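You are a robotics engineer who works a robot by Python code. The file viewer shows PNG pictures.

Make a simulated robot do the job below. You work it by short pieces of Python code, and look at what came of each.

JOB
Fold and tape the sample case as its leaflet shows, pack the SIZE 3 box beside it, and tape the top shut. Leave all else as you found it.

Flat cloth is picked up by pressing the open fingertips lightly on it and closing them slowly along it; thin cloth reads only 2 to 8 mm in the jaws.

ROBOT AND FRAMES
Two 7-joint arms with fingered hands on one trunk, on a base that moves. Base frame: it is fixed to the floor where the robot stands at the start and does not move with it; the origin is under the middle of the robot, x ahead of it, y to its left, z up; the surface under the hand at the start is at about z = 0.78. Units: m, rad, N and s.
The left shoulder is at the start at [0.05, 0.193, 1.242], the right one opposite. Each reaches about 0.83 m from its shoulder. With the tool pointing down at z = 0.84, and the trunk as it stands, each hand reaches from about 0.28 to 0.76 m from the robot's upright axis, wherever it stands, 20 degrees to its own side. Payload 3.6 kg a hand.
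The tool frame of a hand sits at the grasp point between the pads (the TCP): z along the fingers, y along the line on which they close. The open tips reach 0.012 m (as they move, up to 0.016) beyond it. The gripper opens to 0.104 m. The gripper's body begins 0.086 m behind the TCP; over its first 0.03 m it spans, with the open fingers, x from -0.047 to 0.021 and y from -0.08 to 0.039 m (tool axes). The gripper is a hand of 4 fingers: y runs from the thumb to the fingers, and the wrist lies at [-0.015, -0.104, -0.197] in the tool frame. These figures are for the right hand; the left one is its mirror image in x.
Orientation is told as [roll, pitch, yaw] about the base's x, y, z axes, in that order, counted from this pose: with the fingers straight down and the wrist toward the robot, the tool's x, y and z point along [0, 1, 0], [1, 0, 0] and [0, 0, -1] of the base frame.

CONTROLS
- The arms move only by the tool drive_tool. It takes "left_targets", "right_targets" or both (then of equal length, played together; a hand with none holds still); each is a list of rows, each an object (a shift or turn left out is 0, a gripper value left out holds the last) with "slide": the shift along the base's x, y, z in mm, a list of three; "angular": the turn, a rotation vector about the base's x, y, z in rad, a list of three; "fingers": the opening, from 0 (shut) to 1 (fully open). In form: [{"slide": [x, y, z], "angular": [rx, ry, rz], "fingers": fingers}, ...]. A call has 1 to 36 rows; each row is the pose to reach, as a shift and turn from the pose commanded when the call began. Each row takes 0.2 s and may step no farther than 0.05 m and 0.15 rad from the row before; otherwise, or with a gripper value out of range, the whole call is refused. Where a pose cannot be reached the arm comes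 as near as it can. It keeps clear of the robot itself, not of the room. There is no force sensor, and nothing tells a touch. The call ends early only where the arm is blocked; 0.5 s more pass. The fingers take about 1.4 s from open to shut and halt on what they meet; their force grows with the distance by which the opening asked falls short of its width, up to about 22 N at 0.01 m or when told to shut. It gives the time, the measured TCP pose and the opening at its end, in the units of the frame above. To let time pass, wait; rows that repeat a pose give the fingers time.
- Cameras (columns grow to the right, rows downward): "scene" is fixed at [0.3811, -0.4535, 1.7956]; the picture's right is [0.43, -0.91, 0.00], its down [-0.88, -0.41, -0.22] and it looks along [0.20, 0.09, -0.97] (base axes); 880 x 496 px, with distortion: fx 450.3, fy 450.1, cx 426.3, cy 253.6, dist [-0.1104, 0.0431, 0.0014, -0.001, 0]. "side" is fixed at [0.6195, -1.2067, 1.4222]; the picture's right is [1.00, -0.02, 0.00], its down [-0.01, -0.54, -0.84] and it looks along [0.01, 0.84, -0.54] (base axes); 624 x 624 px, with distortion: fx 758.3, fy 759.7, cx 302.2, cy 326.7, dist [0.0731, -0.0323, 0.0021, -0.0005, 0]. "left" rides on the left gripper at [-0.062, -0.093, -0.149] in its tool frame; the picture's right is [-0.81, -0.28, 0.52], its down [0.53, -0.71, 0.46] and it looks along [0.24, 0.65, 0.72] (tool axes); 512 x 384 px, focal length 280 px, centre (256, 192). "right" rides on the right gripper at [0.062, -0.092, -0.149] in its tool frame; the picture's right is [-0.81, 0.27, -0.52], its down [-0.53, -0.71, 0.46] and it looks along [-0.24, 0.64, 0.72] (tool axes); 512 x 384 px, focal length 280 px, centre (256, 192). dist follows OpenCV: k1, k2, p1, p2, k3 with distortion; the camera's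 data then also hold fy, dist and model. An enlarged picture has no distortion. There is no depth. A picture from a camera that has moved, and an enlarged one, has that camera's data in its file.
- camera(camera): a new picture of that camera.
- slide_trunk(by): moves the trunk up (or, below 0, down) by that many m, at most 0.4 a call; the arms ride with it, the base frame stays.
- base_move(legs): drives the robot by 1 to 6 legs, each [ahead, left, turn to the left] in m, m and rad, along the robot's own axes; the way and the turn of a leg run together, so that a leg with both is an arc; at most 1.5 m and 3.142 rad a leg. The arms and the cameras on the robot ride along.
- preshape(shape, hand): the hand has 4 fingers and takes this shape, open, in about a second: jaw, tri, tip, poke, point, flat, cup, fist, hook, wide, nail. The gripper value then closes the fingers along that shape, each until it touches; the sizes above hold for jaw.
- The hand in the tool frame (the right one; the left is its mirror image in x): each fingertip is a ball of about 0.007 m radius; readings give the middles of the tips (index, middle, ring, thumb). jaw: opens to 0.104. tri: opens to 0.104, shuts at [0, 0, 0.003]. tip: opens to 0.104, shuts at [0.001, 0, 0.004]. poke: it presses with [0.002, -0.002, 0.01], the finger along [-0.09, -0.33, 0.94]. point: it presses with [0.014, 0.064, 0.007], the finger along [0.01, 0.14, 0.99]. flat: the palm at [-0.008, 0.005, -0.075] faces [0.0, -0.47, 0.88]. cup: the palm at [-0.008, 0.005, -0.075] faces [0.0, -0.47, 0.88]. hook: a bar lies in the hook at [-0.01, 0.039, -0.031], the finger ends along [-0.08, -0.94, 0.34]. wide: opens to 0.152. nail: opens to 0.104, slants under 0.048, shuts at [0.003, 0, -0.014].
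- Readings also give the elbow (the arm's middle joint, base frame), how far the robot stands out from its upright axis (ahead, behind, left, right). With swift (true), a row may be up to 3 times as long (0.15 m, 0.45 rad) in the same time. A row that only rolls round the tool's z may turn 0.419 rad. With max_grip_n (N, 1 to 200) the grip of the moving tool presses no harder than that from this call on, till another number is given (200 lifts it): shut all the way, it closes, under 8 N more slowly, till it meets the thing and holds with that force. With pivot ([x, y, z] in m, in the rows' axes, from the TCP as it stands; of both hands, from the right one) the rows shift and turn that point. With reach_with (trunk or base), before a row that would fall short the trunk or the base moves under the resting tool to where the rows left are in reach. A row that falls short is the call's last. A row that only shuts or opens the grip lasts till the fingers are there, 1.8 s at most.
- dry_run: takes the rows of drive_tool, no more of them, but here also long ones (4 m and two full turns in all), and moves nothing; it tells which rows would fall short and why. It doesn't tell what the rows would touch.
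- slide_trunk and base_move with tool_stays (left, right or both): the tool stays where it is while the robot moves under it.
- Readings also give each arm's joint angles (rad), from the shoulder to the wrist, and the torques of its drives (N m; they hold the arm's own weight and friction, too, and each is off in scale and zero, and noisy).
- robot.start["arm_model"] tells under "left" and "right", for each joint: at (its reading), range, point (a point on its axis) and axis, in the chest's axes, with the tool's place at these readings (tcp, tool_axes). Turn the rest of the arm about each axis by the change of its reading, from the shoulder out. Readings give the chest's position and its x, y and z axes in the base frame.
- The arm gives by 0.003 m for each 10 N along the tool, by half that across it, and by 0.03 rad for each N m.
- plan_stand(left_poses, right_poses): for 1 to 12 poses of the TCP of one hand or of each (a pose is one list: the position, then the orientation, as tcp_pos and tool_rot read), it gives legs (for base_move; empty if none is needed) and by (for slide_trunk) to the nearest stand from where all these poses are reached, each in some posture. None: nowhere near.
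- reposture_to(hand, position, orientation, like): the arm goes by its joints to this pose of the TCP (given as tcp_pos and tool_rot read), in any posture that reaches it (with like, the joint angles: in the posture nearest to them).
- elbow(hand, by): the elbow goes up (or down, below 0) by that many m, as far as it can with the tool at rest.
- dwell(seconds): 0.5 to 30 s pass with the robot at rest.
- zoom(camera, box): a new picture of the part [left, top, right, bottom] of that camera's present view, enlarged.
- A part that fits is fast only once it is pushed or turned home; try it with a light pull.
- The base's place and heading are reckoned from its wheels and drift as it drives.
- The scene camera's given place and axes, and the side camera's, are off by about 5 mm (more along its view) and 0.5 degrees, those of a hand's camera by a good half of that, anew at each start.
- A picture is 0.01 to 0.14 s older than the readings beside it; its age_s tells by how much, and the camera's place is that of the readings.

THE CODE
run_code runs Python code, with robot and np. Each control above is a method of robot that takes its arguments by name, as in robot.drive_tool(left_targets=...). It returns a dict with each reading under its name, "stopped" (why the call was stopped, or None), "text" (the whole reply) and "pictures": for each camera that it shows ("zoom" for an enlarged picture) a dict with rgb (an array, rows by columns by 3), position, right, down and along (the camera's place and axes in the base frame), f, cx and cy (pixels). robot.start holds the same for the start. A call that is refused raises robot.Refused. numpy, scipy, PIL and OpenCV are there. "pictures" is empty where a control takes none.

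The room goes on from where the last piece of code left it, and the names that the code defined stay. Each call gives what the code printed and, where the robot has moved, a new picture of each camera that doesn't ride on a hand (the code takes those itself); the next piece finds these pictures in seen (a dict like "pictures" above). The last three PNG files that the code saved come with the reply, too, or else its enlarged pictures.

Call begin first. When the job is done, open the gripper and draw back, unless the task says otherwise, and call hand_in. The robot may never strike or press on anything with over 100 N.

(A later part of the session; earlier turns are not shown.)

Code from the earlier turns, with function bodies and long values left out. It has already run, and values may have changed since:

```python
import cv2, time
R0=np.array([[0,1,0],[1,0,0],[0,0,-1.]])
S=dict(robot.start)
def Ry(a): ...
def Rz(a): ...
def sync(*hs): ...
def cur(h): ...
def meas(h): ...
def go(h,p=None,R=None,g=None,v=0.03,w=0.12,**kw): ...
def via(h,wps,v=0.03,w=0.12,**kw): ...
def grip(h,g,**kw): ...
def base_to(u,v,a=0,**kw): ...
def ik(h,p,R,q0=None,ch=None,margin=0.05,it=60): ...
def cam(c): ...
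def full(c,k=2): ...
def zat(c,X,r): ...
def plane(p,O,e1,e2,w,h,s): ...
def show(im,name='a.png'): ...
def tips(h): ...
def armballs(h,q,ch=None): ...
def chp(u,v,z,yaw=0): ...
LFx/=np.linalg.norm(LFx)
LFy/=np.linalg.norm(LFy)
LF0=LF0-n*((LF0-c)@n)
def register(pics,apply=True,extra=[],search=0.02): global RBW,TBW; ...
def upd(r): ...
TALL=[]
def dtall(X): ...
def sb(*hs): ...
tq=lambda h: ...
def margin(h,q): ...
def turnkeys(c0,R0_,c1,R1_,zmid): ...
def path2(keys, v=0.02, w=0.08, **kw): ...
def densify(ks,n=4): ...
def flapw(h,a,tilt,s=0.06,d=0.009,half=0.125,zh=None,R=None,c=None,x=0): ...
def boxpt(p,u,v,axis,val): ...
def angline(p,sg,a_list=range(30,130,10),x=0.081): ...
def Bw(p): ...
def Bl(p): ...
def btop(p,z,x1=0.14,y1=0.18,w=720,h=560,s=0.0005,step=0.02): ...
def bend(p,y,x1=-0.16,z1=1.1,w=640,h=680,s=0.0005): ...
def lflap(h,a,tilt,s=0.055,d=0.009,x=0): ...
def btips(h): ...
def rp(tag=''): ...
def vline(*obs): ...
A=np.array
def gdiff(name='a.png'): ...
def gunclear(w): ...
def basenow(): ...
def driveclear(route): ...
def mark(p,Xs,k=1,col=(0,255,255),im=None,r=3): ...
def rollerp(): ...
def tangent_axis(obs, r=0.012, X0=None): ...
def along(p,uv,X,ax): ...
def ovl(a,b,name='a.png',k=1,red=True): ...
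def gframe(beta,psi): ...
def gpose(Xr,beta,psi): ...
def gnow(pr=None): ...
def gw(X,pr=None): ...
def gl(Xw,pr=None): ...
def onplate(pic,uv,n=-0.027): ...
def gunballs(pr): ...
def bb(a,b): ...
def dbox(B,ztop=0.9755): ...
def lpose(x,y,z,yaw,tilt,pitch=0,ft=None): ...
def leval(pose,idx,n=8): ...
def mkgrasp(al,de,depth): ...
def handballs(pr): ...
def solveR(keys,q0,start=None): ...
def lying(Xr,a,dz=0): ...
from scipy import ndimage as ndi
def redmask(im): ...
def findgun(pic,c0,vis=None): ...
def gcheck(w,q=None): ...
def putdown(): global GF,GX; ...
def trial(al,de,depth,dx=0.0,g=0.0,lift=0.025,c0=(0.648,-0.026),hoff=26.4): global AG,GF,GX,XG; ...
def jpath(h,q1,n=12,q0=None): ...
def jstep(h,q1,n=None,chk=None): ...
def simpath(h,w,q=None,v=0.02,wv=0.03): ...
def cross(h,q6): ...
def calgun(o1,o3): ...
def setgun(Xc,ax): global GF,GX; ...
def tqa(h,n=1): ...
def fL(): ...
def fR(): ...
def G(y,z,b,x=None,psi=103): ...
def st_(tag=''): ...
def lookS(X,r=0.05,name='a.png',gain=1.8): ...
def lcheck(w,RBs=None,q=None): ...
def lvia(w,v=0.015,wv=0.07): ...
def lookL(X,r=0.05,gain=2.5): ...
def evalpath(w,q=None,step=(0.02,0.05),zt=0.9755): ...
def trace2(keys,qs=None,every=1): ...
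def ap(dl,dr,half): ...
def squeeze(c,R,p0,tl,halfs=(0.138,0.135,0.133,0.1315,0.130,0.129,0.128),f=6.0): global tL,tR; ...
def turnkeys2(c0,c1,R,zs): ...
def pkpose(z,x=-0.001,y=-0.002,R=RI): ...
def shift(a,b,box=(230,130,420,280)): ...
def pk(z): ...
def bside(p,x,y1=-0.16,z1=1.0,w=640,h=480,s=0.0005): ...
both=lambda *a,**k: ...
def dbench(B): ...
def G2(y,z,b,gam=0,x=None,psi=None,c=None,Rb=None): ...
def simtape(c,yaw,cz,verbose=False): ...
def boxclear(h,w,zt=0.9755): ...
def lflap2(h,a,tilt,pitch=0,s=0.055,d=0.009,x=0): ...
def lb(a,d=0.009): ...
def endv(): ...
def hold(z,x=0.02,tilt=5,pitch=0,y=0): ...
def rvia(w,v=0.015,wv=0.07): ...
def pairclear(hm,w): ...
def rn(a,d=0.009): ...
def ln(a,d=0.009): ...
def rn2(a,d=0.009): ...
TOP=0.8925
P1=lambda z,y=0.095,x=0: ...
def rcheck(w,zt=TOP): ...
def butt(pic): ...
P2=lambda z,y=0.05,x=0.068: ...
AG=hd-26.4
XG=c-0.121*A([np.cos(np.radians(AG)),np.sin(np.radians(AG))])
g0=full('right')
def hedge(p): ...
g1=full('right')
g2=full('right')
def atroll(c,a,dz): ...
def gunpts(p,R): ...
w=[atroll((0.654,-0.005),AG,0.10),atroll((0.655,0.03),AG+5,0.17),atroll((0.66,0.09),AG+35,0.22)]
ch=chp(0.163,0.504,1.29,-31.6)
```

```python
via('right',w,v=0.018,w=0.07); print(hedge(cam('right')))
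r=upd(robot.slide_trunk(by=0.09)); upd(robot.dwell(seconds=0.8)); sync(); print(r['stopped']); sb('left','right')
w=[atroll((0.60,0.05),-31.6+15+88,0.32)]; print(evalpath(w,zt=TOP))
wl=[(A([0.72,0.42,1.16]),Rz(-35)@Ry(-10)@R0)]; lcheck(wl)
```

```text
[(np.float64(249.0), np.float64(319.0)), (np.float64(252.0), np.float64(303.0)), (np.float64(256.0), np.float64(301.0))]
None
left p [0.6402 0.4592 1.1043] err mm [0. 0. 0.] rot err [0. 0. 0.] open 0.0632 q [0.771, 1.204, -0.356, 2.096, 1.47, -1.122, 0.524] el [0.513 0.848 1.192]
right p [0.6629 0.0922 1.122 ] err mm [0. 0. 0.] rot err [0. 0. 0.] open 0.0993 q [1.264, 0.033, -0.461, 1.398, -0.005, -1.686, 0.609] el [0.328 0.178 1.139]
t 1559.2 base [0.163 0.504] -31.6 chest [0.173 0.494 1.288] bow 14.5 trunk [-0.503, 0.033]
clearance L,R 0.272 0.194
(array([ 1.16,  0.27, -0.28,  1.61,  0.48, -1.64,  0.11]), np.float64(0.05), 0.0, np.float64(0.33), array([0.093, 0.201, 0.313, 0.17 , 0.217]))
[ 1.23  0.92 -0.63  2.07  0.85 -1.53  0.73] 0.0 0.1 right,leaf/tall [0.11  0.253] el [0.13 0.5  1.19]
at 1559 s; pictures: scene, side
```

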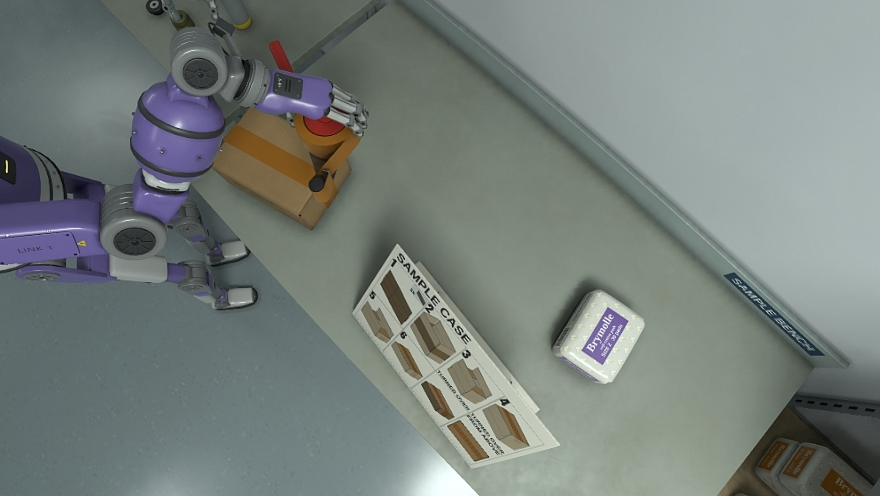

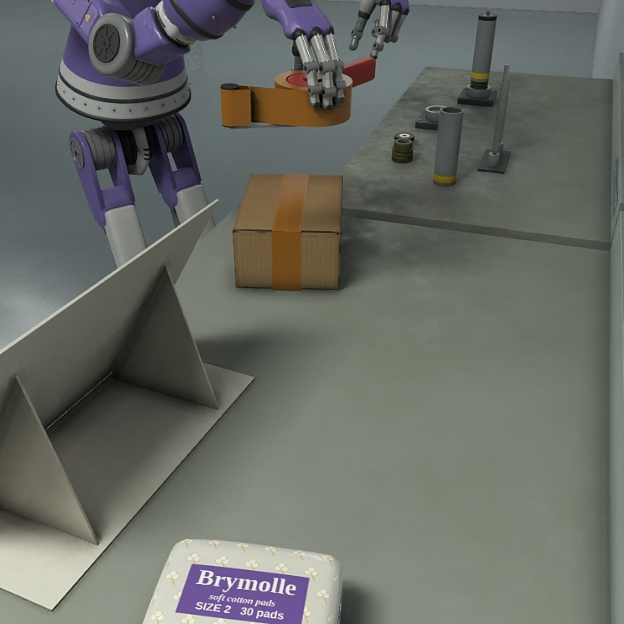

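```python
w=[atroll((0.60,0.05),-31.6+15+88,0.335)]; via('right',w,v=0.02,w=0.08)
wl=[(A([0.72,0.45,1.17]),Rz(-35)@Ry(-10)@R0)]; lcheck(wl); lvia(wl,0.025,0.09); sb('left','right'); print(hedge(cam('right')))
route=[(0.10,0.50,-32),(0.07,0.30,-32),(0.07,0.30,0),(0.07,-0.56,0)]; driveclear(route)
print([(k,S[k]) for k in S if 'stands' in k])
```

```text
[ 1.2   1.01 -0.57  2.1   0.93 -1.51  0.7 ] 0.0 0.08 right,leaf/tall [0.212 0.272] el [0.12 0.53 1.2 ]
left p [0.7202 0.449  1.17  ] err mm [ 0.2 -1.   0. ] rot err [-0.1 -0.  -0. ] open 0.0632 q [1.203, 1.011, -0.562, 2.101, 0.925, -1.513, 0.698] el [0.559 0.782 1.194]
right p [0.6016 0.0556 1.147 ] err mm [0.2 0.8 0.5] rot err [-0.2  0.1  0.1] open 0.0994 q [1.241, 0.379, -0.414, 1.611, 0.604, -1.604, 0.218] el [0.256 0.092 1.141]
t 1562.8 base [0.163 0.504] -31.6 chest [0.173 0.494 1.288] bow 14.6 trunk [-0.503, 0.033]
clearance L,R 0.271 0.178
[(np.float64(249.0), np.float64(305.0)), (np.float64(252.0), np.float64(303.0)), (np.float64(256.0), np.float64(320.0))]
(0.1, 0.5, -32) clear 0.085
(0.07, 0.3, -32) clear 0.079
(0.07, 0.3, 0) clear 0.053
(0.07, -0.56, 0) clear 0.052
[('stands out', [0.682, 0.26, 0.527, 0.369])]
at 1563 s; pictures: scene, side
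```

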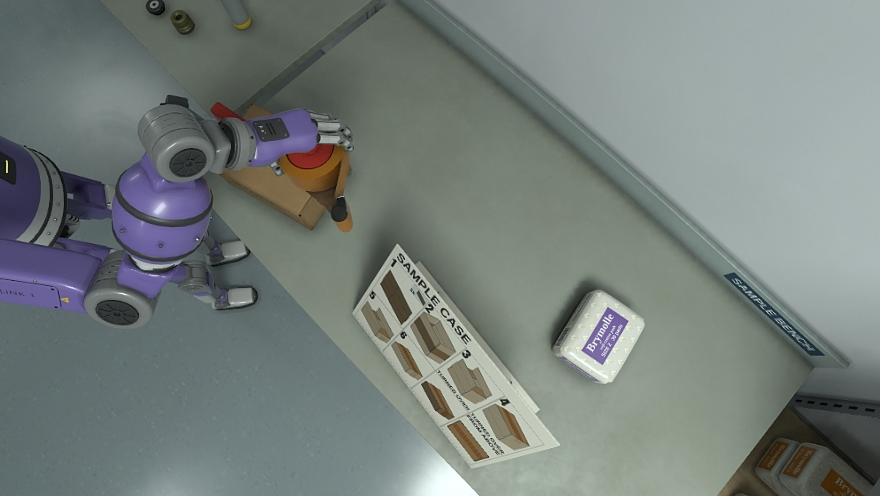

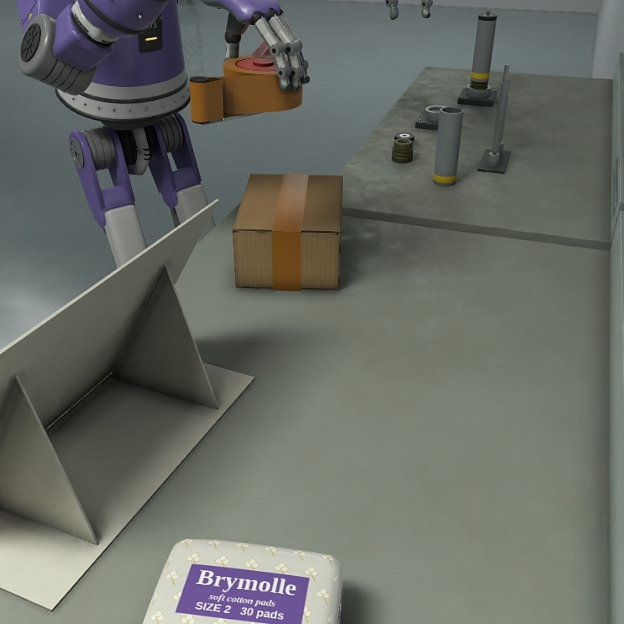

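```python
for b in route[:3]:
    base_to(*b); print(np.round(basenow(),3),hedge(cam('right')),S['right_opening'])
upd(robot.dwell(seconds=0.6)); sync(); sb('left','right'); print(gunballs(meas('right'))[:,2].min())
driveclear(route[3:])
```

```text
base stop: None
[  0.103   0.496 -31.701] [(np.float64(249.0), np.float64(305.0)), (np.float64(252.0), np.float64(303.0)), (np.float64(256.0), np.float64(320.0))] 0.0994
base stop: None
[  0.068   0.302 -31.93 ] [(np.float64(248.0), np.float64(304.0)), (np.float64(251.0), np.float64(302.0)), (np.float64(255.0), np.float64(318.0))] 0.1003
base stop: None
[0.071 0.304 0.156] [(np.float64(248.0), np.float64(303.0)), (np.float64(251.0), np.float64(302.0)), (np.float64(255.0), np.float64(319.0))] 0.1004
left p [0.5703 0.548  1.1699] err mm [0. 0. 0.] rot err [0. 0. 0.] open 0.0632 q [1.201, 1.011, -0.562, 2.101, 0.927, -1.511, 0.698] el [0.26  0.749 1.196]
right p [0.6766 0.1523 1.1462] err mm [0. 0. 0.] rot err [0. 0. 0.] open 0.1004 q [1.239, 0.379, -0.414, 1.613, 0.604, -1.604, 0.218] el [0.359 0.002 1.139]
t 1569.7 base [0.071 0.304] 0.2 chest [0.082 0.298 1.286] bow 14.6 trunk [-0.503, 0.033]
clearance L,R 0.291 0.218
1.117838022747852
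(0.07, -0.56, 0) clear 0.051
at 1570 s; pictures: scene, side
```

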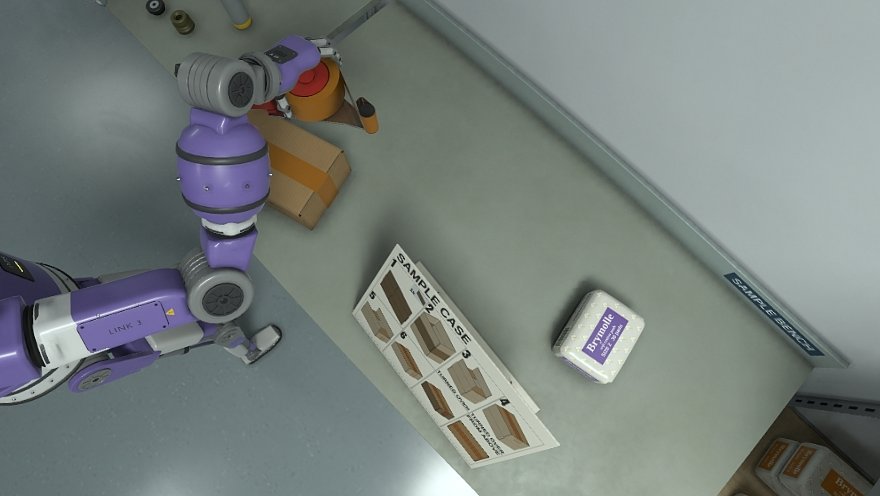

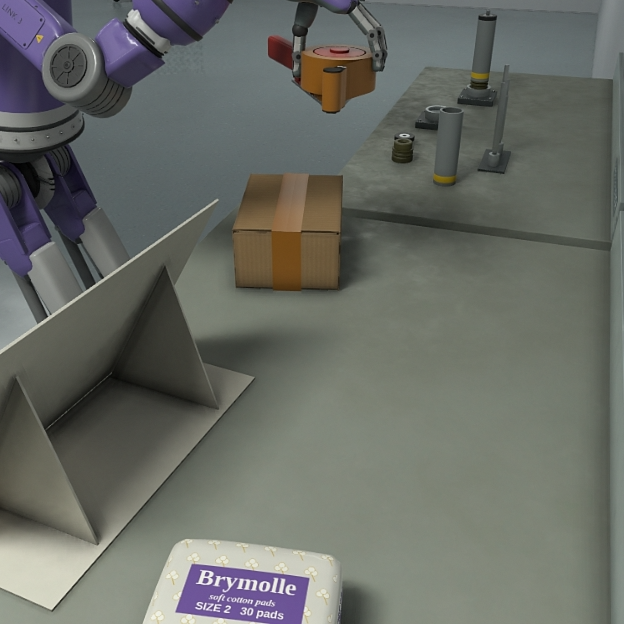

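```python
base_to(0.07,-0.56,0); upd(robot.dwell(seconds=0.8)); sync(); print(hedge(cam('right')))
pl=full('left'); pr=full('right'); register([pl,pr],search=0.03); sb('left','right'); show(pl,'a.png'); show(pr,'b.png')
```

```text
base stop: None
[(np.float64(247.0), np.float64(318.0)), (np.float64(250.0), np.float64(306.0)), (np.float64(255.0), np.float64(300.0))]
register n 10 du,dv mm [-0.1  9.1] dyaw 0.24 median res mm 0.28
left p [ 0.5706 -0.308   1.1687] err mm [0. 0. 0.] rot err [0. 0. 0.] open 0.0632 q [1.201, 1.011, -0.562, 2.101, 0.927, -1.511, 0.698] el [ 0.259 -0.11   1.197]
right p [ 0.6783 -0.705   1.1461] err mm [0. 0. 0.] rot err [0. 0. 0.] open 0.1004 q [1.241, 0.379, -0.414, 1.613, 0.604, -1.604, 0.218] el [ 0.361 -0.856  1.142]
t 1578.2 base [ 0.072 -0.558] 0.1 chest [ 0.081 -0.56   1.285] bow 14.6 trunk [-0.503, 0.033]
clearance L,R 0.124 0.197
at 1578 s; pictures: scene, side, a.png, b.png
```

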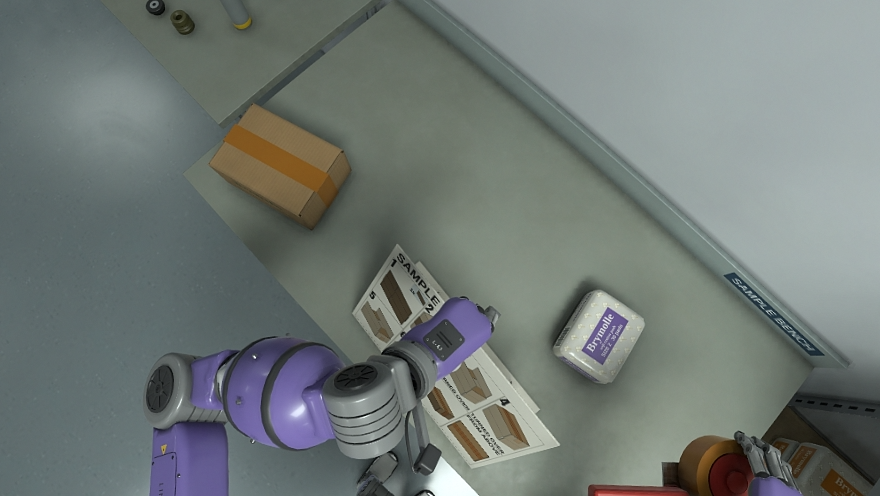

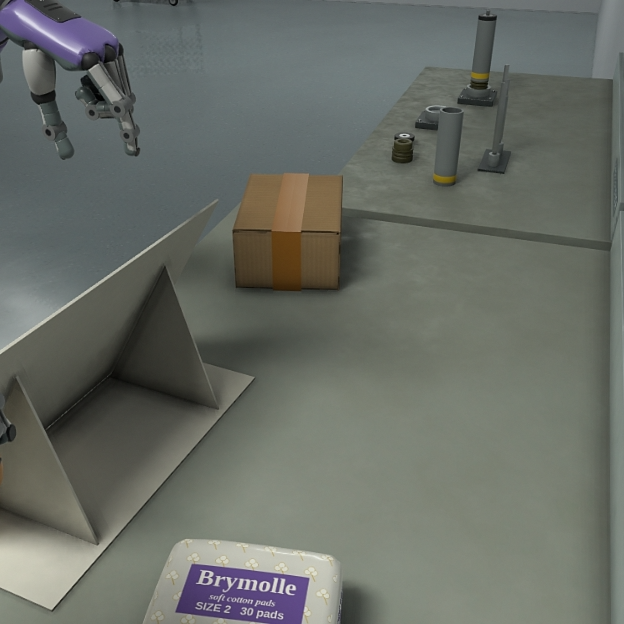

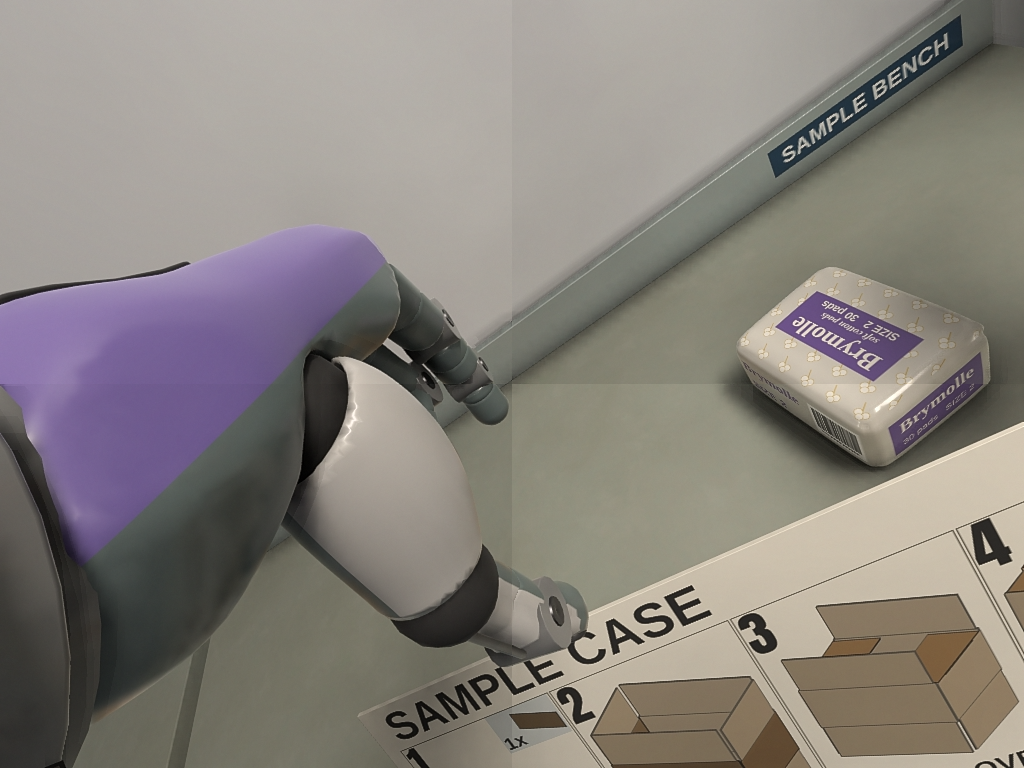

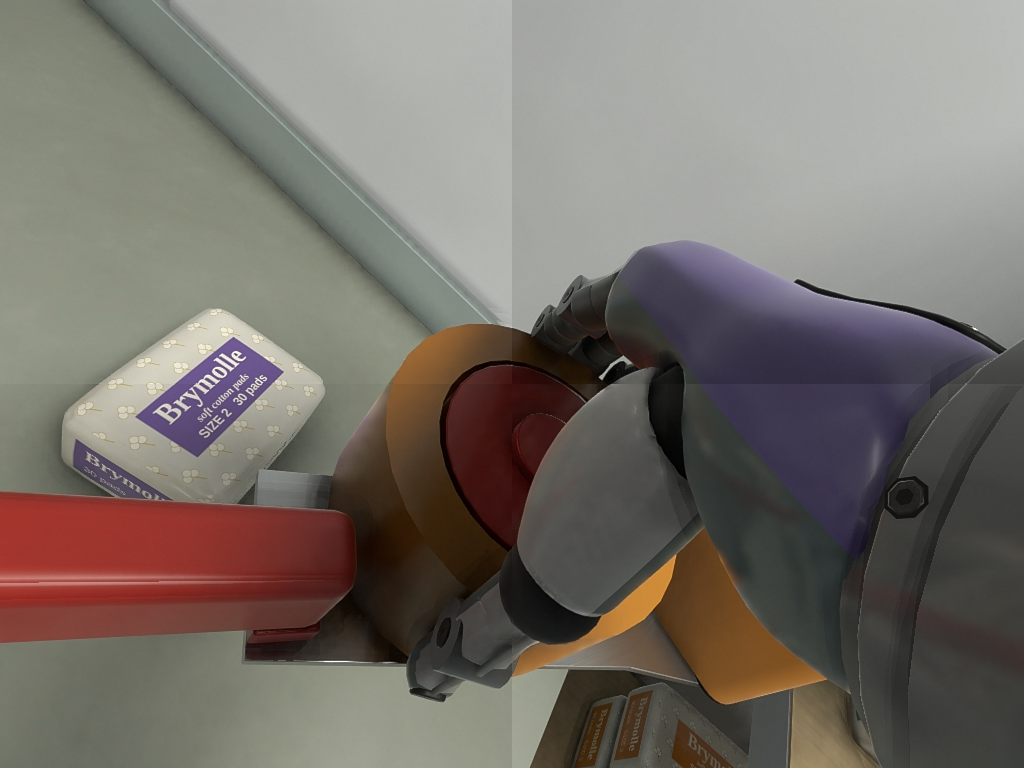

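```python
HOME=A([0.8157,-0.7916]); AH=np.degrees(np.arctan2(0.0416,-0.1141)); print(AH)
wl=[(A([0.47,-0.27,1.27]),Rz(-35)@Ry(-22)@R0)]; lcheck(wl)
w=[atroll((0.66,-0.765),AG*0+125,0.28),atroll((0.64,-0.785),AH,0.19)]; print(evalpath(w,zt=TOP))
q=evalpath(w,zt=TOP)[0]
for u_,cz in ((0.25,1.19),(0.22,1.19),(0.25,1.22)):
    ch=chp(u_,-0.56,cz,0); qq,e=ik('right',*atroll(HOME,AH,0),q,ch); B_=armballs('right',qq,ch); print(u_,cz,qq.round(2),round(e,3),'tall',(dtall(B_[:,:3])-B_[:,3]).min().round(3),'minv',(B_[:,1]-B_[:,3]).min().round(3),B_[4].round(2))
```

```text
159.96852561381354
[ 0.99  1.81 -0.39  2.12  2.12 -0.76 -0.23] 0.0 0.29 right,leaf/tall [0.26  0.136] el [-0.56 -0.17  1.35]
(array([ 1.11,  0.52, -0.32,  1.11,  1.32, -1.57, -1.12]), np.float64(0.07), 0.0, np.float64(0.43), array([0.1  , 0.751, 0.189, 0.08 , 0.853]))
0.25 1.19 [ 1.07  0.54 -0.26  1.21  1.32 -1.45 -1.21] 0.0 tall 0.044 minv -0.981 [ 0.5  -0.91  0.97  0.07]
0.22 1.19 [ 1.2   0.49 -0.3   1.01  1.3  -1.45 -1.3 ] 0.0 tall 0.05 minv -0.976 [ 0.5  -0.89  0.99  0.07]
0.25 1.22 [ 1.04  0.5  -0.29  1.07  1.31 -1.4  -1.31] 0.0 tall 0.048 minv -0.977 [ 0.5  -0.9   1.    0.07]
at 1578 s; pictures: none, as the robot has not moved
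```

```python
wl=[(A([0.56,-0.305,1.23]),Rz(-10)@Ry(-18)@R0)]; lcheck(wl); print(cur('left')[1].round(2))
wl=[(cur('left')[0]+[0,0,0.06],Ry(-6)@cur('left')[1])]; q=lcheck(wl); lvia(wl,0.02)
via('right',w,v=0.02,w=0.07); print(hedge(cam('right'))); sb('right')
r=upd(robot.slide_trunk(by=-0.075)); upd(robot.dwell(seconds=0.8)); sync(); print(r['stopped']); sb('left','right')
w=[atroll((0.652,-0.7916),AH,0.07)]; print(evalpath(w,zt=TOP)); driveclear([(0.235,-0.558,0)])
```

```text
[ 1.23  1.09 -0.45  2.14  1.06 -1.42  0.59] 0.0 0.03 right,leaf/tall [0.258 0.14 ] el [-0.41 -0.25  1.21]
[[ 0.06  0.98  0.18]
 [ 1.   -0.05 -0.01]
 [-0.    0.18 -0.98]]
[ 1.31  1.01 -0.52  2.12  0.94 -1.56  0.69] 0.0 0.03 right,leaf/tall [0.255 0.139] el [-0.38 -0.27  1.21]
[(np.float64(248.0), np.float64(303.0)), (np.float64(251.0), np.float64(302.0)), (np.float64(255.0), np.float64(318.0))]
right p [ 0.6335 -0.7841  1.0012] err mm [-1.8 -0.6 -0.3] rot err [ 0.2  0.1 -0. ] open 0.1004 q [1.098, 0.527, -0.309, 1.126, 1.326, -1.566, -1.117] el [ 0.324 -0.902  1.118]
t 1582.6 base [ 0.072 -0.558] 0.1 chest [ 0.081 -0.56   1.285] bow 14.6 trunk [-0.503, 0.033]
clearance L,R 0.178 0.081
None
left p [ 0.5704 -0.3089  1.155 ] err mm [0. 0. 0.] rot err [0. 0. 0.] open 0.0632 q [1.4, 0.956, -0.319, 2.234, 0.955, -1.712, 0.682] el [ 0.302 -0.119  1.112]
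right p [ 0.6335 -0.784   0.9265] err mm [0. 0. 0.] rot err [0. 0. 0.] open 0.1005 q [1.175, 0.576, -0.239, 1.349, 1.34, -1.606, -1.007] el [ 0.333 -0.914  1.018]
t 1584.9 base [ 0.072 -0.558] 0.1 chest [ 0.118 -0.56   1.205] bow 25.7 trunk [-0.428, 0.108]
clearance L,R 0.11 0.08
(array([ 1.17,  0.54, -0.26,  1.2 ,  1.32, -1.54, -1.15]), np.float64(0.06), 0.0, np.float64(0.42), array([0.244, 0.847, 0.069, 0.069, 0.854]))
(0.235, -0.558, 0) clear 0.045
at 1585 s; pictures: scene, side
```

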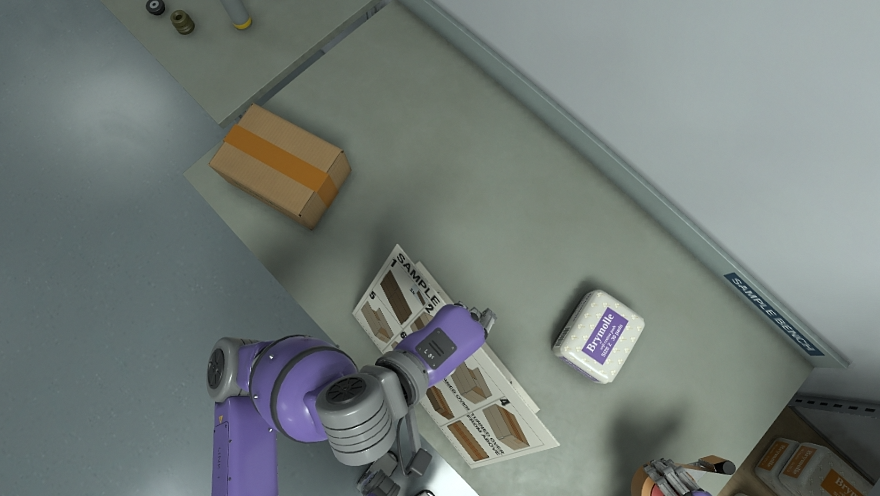

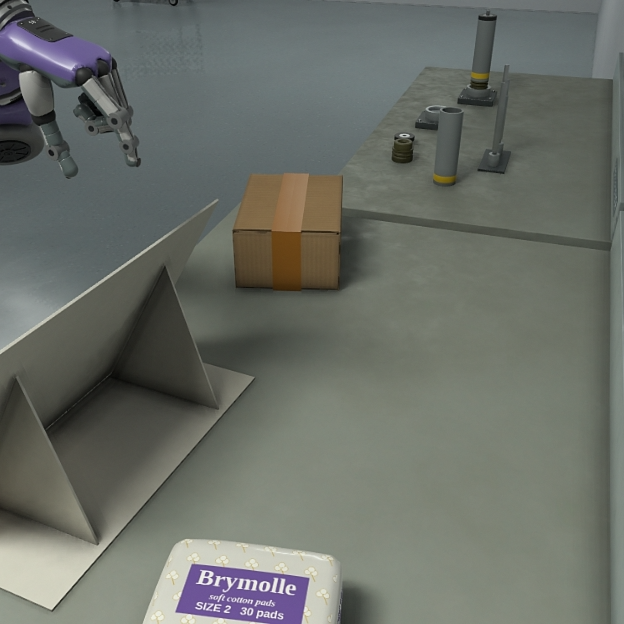

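```python
base_to(0.235,-0.558,0.1); upd(robot.dwell(seconds=0.8)); sync()
pl=full('left'); register([pl,full('right')],search=0.03); sb('left','right')
w=[atroll(HOME,AH,0.03)]; r_=evalpath(w,zt=TOP); print(r_); assert r_[4][3]>0.03
via('right',w,v=0.015,w=0.06); upd(robot.dwell(seconds=0.6)); sb('right'); print(hedge(cam('right')))
st=robot.start['pictures']['scene']['rgb']; now=robot.camera(camera='scene')['pictures']['scene']['rgb']
show(cv2.resize(np.hstack([st[300:496,540:880],now[300:496,540:880]]).astype(np.uint8),None,fx=2,fy=2),'a.png'); show(full('right'),'b.png')
```

```text
base stop: None
too few 0
left p [ 0.7375 -0.3122  1.1546] err mm [0. 0. 0.] rot err [0. 0. 0.] open 0.0632 q [1.4, 0.956, -0.319, 2.234, 0.953, -1.712, 0.682] el [ 0.469 -0.119  1.11 ]
right p [ 0.7981 -0.7856  0.9262] err mm [0. 0. 0.] rot err [0. 0. 0.] open 0.1005 q [1.173, 0.576, -0.239, 1.349, 1.34, -1.606, -1.007] el [ 0.497 -0.916  1.018]
t 1587.5 base [ 0.239 -0.557] -0.1 chest [ 0.284 -0.56   1.205] bow 25.7 trunk [-0.428, 0.108]
clearance L,R 0.079 0.043
(array([ 1.13,  0.52, -0.27,  1.13,  1.3 , -1.48, -1.23]), np.float64(0.05), 0.0, np.float64(0.43), array([0.319, 0.881, 0.063, 0.045, 0.875]))
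right p [ 0.813  -0.7886  0.8406] err mm [ 2.   1.5 -0.9] rot err [-0.1 -0.   0.1] open 0.1005 q [1.136, 0.513, -0.272, 1.117, 1.302, -1.48, -1.236] el [ 0.499 -0.894  1.002]
t 1589.8 base [ 0.239 -0.557] -0.1 chest [ 0.284 -0.56   1.205] bow 25.7 trunk [-0.428, 0.108]
clearance L,R 0.079 0.047
[(np.float64(248.0), np.float64(321.0)), (np.float64(251.0), np.float64(316.0)), (np.float64(255.0), np.float64(326.0))]
at 1590 s; pictures: scene, side, a.png, b.png
```

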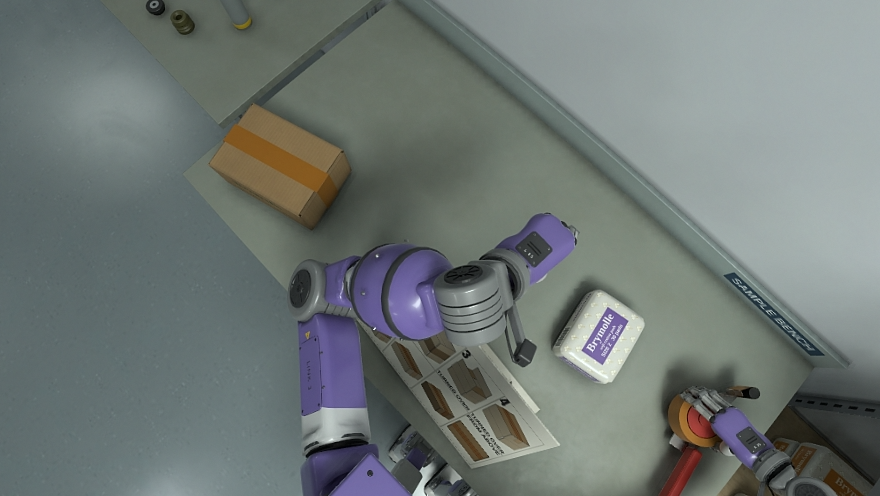

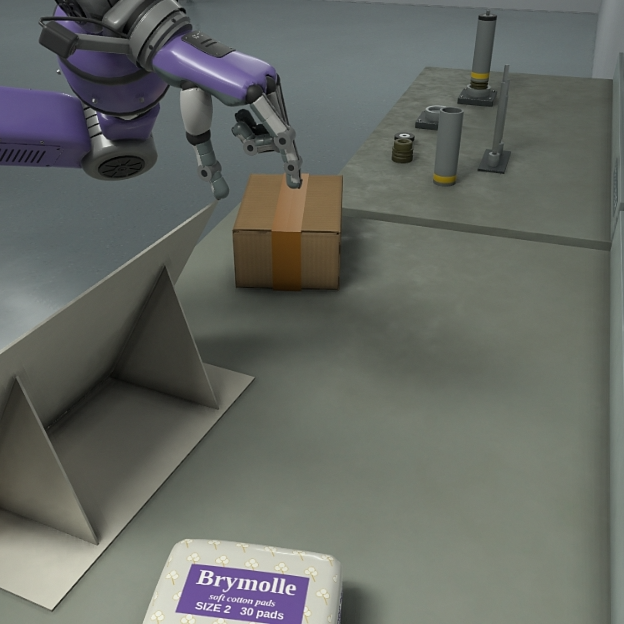

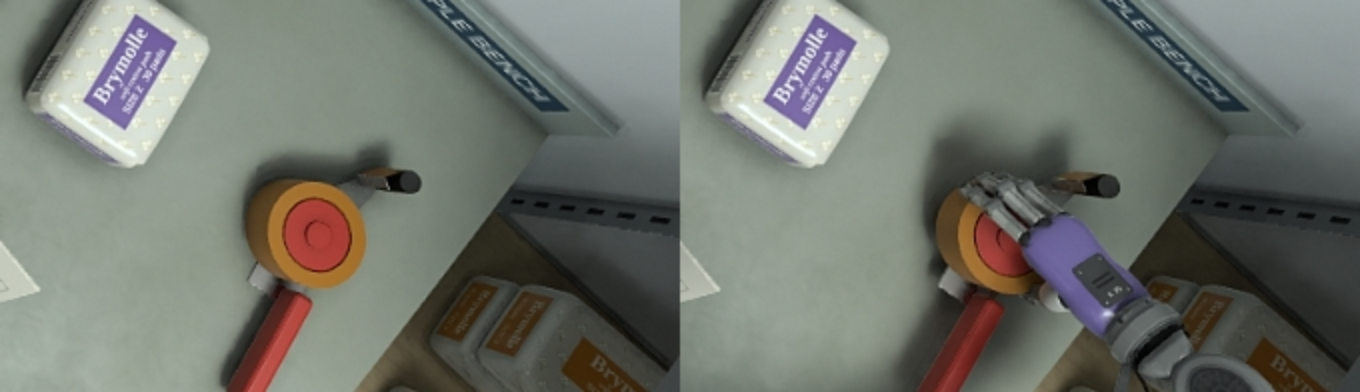

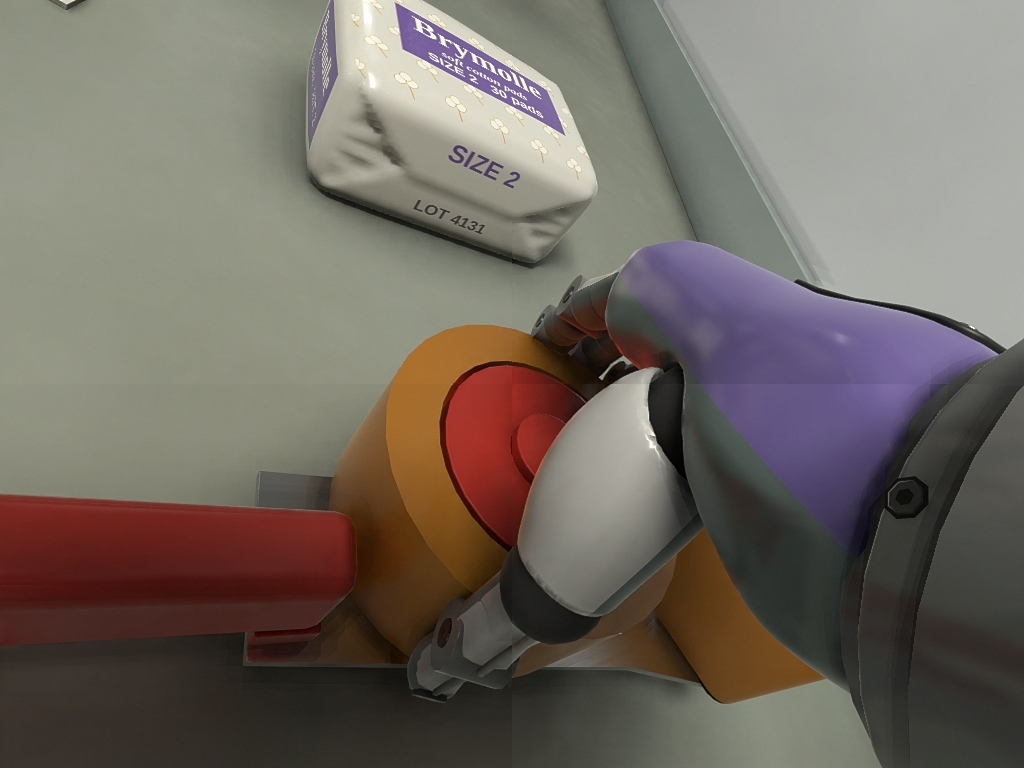

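```python
go('right',*atroll(HOME,AH,0.014),v=0.008); upd(robot.dwell(seconds=0.5)); tR=tq('right')
for dz in (0.009,0.005,0.002,0.0,-0.002,-0.004):
    go('right',*atroll(HOME,AH,dz),v=0.003); f=fR(); print(dz,f,hedge(cam('right'))[0])
    if f[2]>4.5: break
grip('right',0.92); upd(robot.dwell(seconds=0.6))
go('right',*atroll(HOME,AH,0.03),v=0.008); go('right',*atroll(HOME,AH,0.08),v=0.015); sb('right')
w=[atroll(HOME+[-0.02,0.02],AH-25,0.17)]; print(evalpath(w,zt=TOP))
now=robot.camera(camera='scene')['pictures']['scene']['rgb']
show(cv2.resize(np.hstack([st[300:496,540:880],now[300:496,540:880]]).astype(np.uint8),None,fx=2,fy=2),'a.png'); show(full('right'),'b.png')
```

```text
0.009 [-0.6 -0.4  0.9] (np.float64(248.0), np.float64(322.0))
0.005 [-0.6 -0.3  0.8] (np.float64(248.0), np.float64(322.0))
0.002 [-0.6 -0.5  1.3] (np.float64(247.0), np.float64(321.0))
0.0 [-1.6 -0.9  4.4] (np.float64(246.0), np.float64(320.0))
-0.002 [-0.8 -0.5  9.1] (np.float64(245.0), np.float64(320.0))
right p [ 0.8124 -0.7901  0.8903] err mm [ 1.4 -0.1 -1.2] rot err [-0.1 -0.1  0.1] open 0.1402 q [1.182, 0.543, -0.258, 1.213, 1.316, -1.559, -1.127] el [ 0.504 -0.909  1.015]
t 1598.7 base [ 0.239 -0.557] -0.1 chest [ 0.283 -0.559  1.205] bow 25.7 trunk [-0.428, 0.108]
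clearance L,R 0.08 0.045
(array([ 1.09,  0.61, -0.18,  1.74,  1.13, -1.53, -0.4 ]), np.float64(0.08), 0.0, np.float64(0.46), array([0.199, 0.835, 0.109, 0.05 , 0.874]))
at 1599 s; pictures: scene, side, a.png, b.png
```

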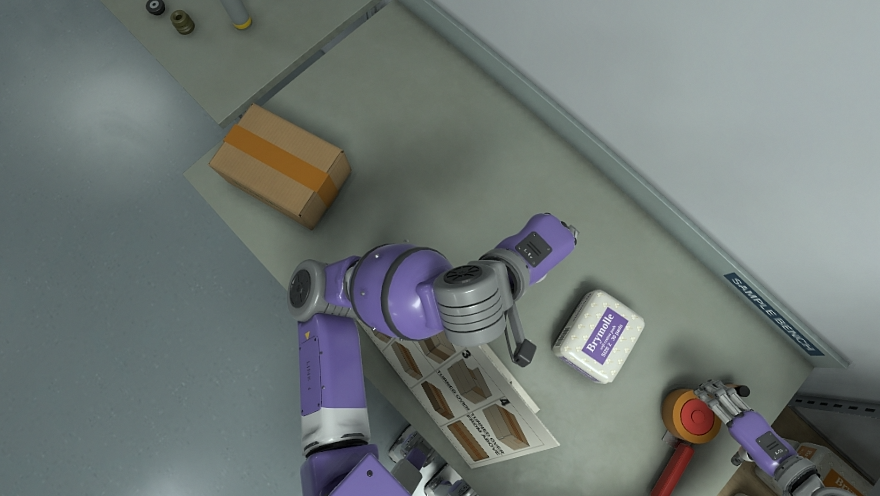

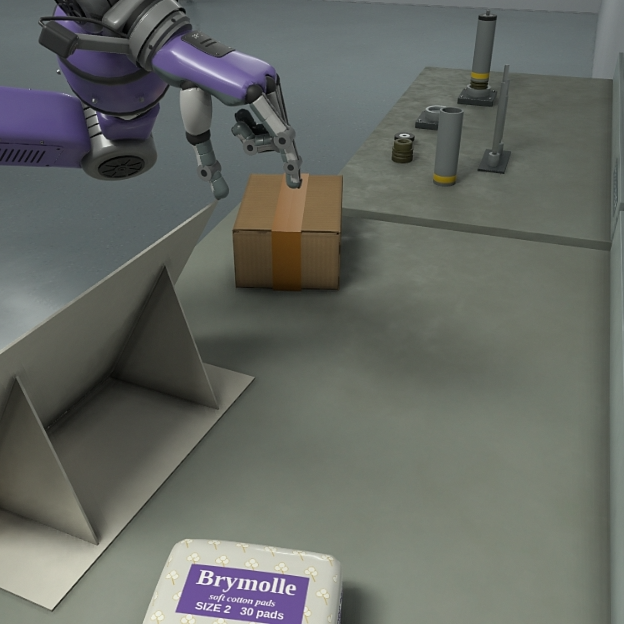

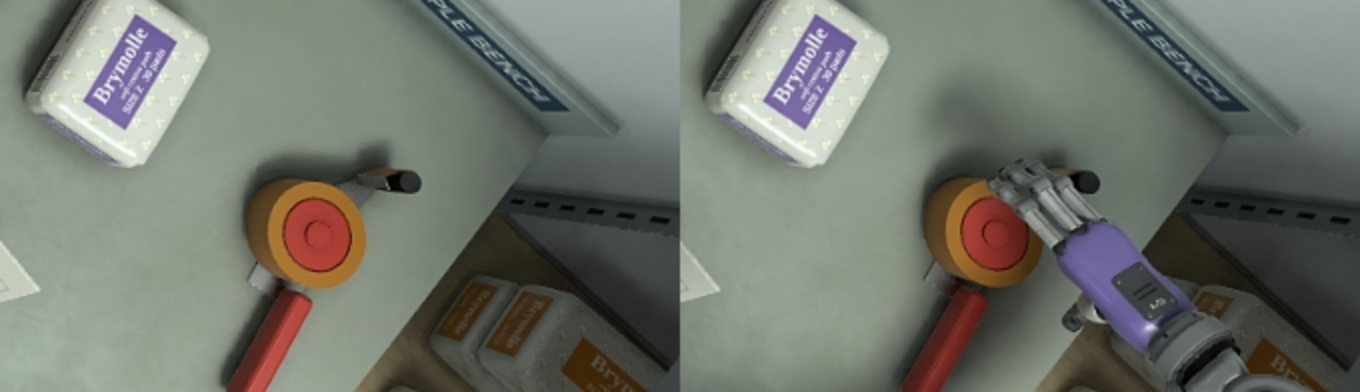

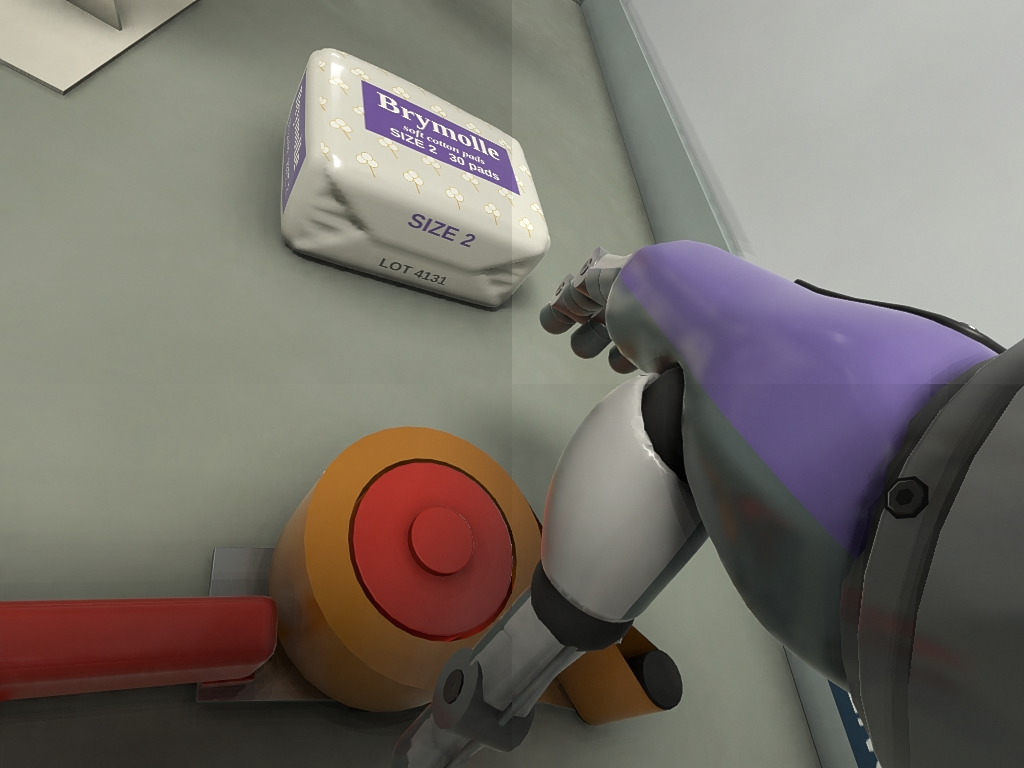

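```python
via('right',w,v=0.02,w=0.09); driveclear([(0.0,-0.557,0)])
base_to(0.0,-0.557,-0.1); r=upd(robot.slide_trunk(by=0.06)); upd(robot.dwell(seconds=0.8)); sync()
upd(robot.preshape(shape='jaw',hand='left')); upd(robot.preshape(shape='jaw',hand='right')); upd(robot.dwell(seconds=20)); sb('left','right')
now=robot.camera(camera='scene')['pictures']['scene']['rgb']; show(np.vstack([st,now]).astype(np.uint8),'a.png')
s0=robot.start['pictures']['side']['rgb']; s1=robot.camera(camera='side')['pictures']['side']['rgb']; show(np.hstack([s0,s1]).astype(np.uint8),'b.png')
lookS([0,-0.03,0.85],0.14,'c.png',1.4)
```

```text
(0.0, -0.557, 0) clear 0.073
base stop: None
left p [ 0.5004 -0.3131  1.2141] err mm [-0.   0.1  0.4] rot err [0. 0. 0.] open 0.0981 q [1.253, 0.904, -0.344, 2.157, 0.892, -1.681, 0.63] el [ 0.218 -0.129  1.169]
right p [ 0.5559 -0.7699  1.0423] err mm [0.  0.  0.3] rot err [0. 0. 0.] open 0.1035 q [1.037, 0.661, -0.333, 1.611, 1.189, -1.401, -0.422] el [ 0.229 -0.936  1.097]
t 1626.6 base [-0.001 -0.563] -0.0 chest [ 0.02 -0.56  1.27] bow 17.4 trunk [-0.488, 0.048]
clearance L,R 0.173 0.169
at 1627 s; pictures: scene, side, a.png, b.png, c.png
```

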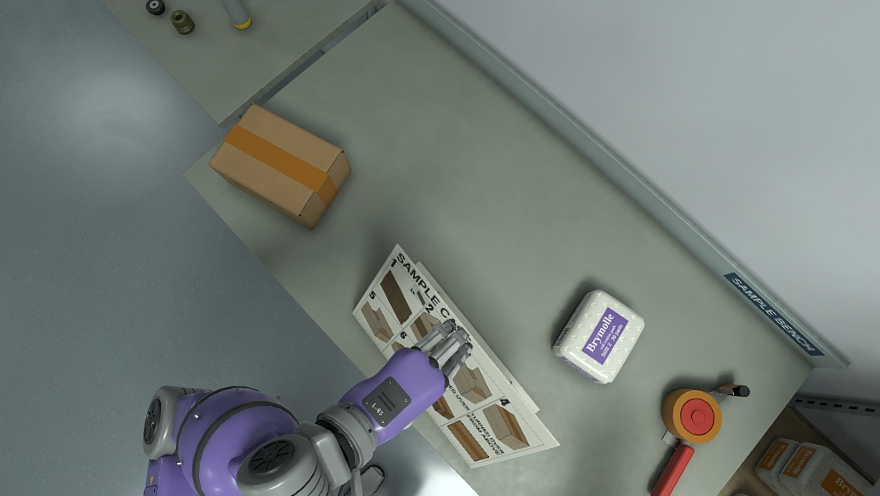

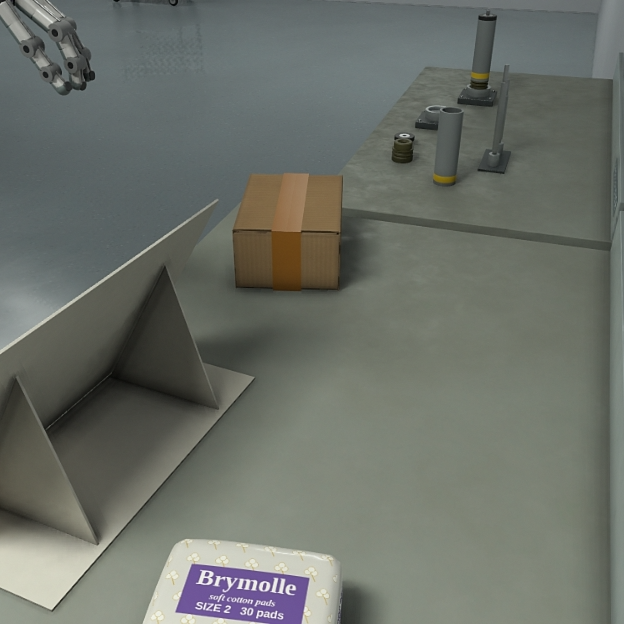

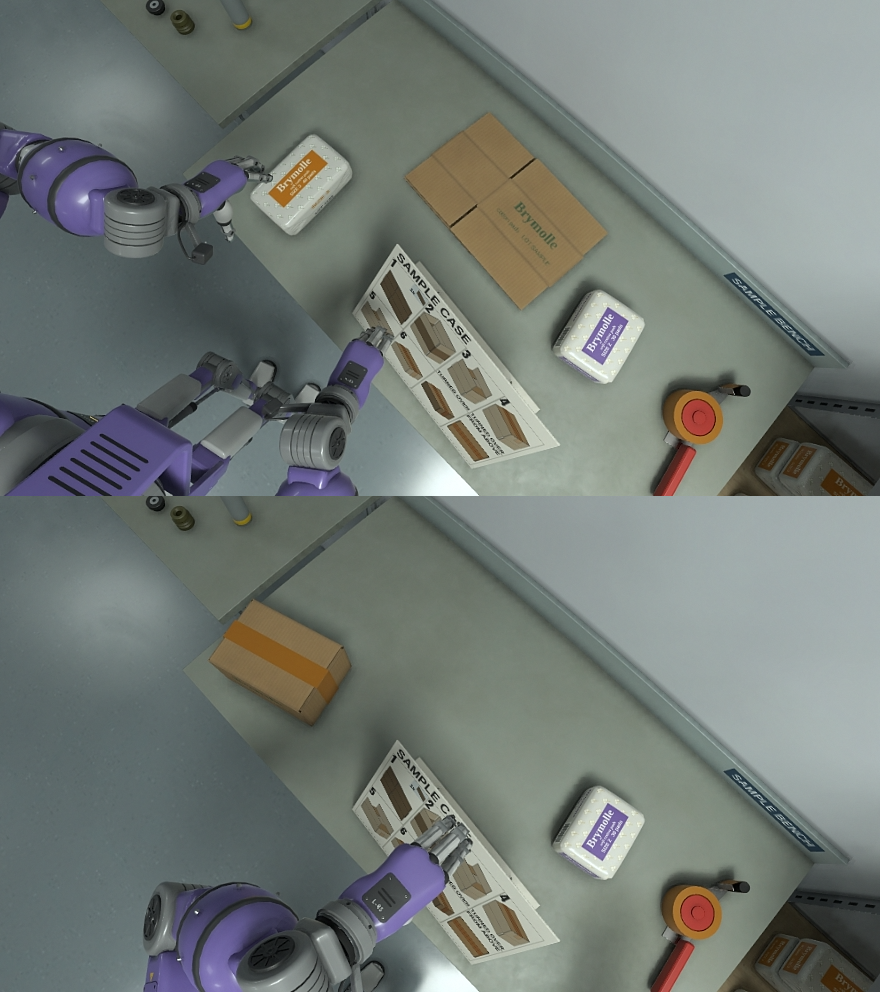

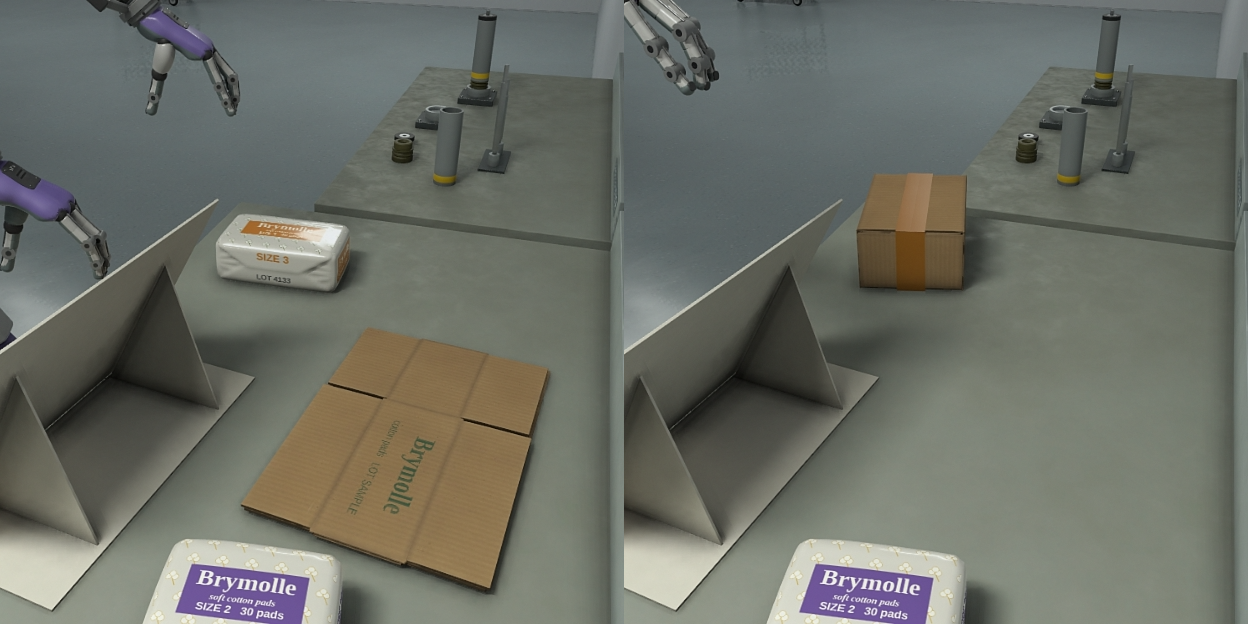

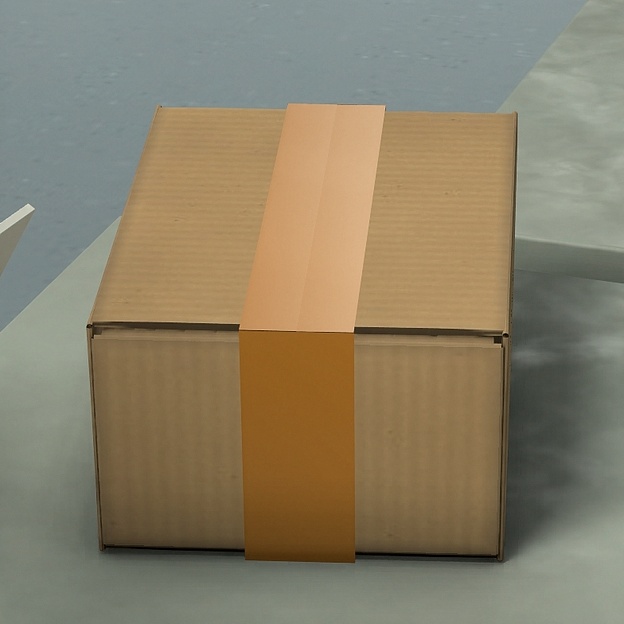

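```python
go('left',cur('left')[0]+[-0.03,0.10,0.0],None,v=0.025); upd(robot.dwell(seconds=0.5))
base_to(-0.12,-0.56,0); upd(robot.dwell(seconds=0.5)); sync()
z=zat('scene',LF0+LFx*0.2125+LFy*0.15,0.2)
im=plane(z,LF0,LFx,LFy,1062,750,0.0004); im=im if LF0[2]>0.9 else im[::-1]
show(im,'a.png'); print(S['left_opening'],S['right_opening'])
```

```text
base stop: None
0.0981 0.1035
at 1631 s; pictures: scene, side, a.png
```

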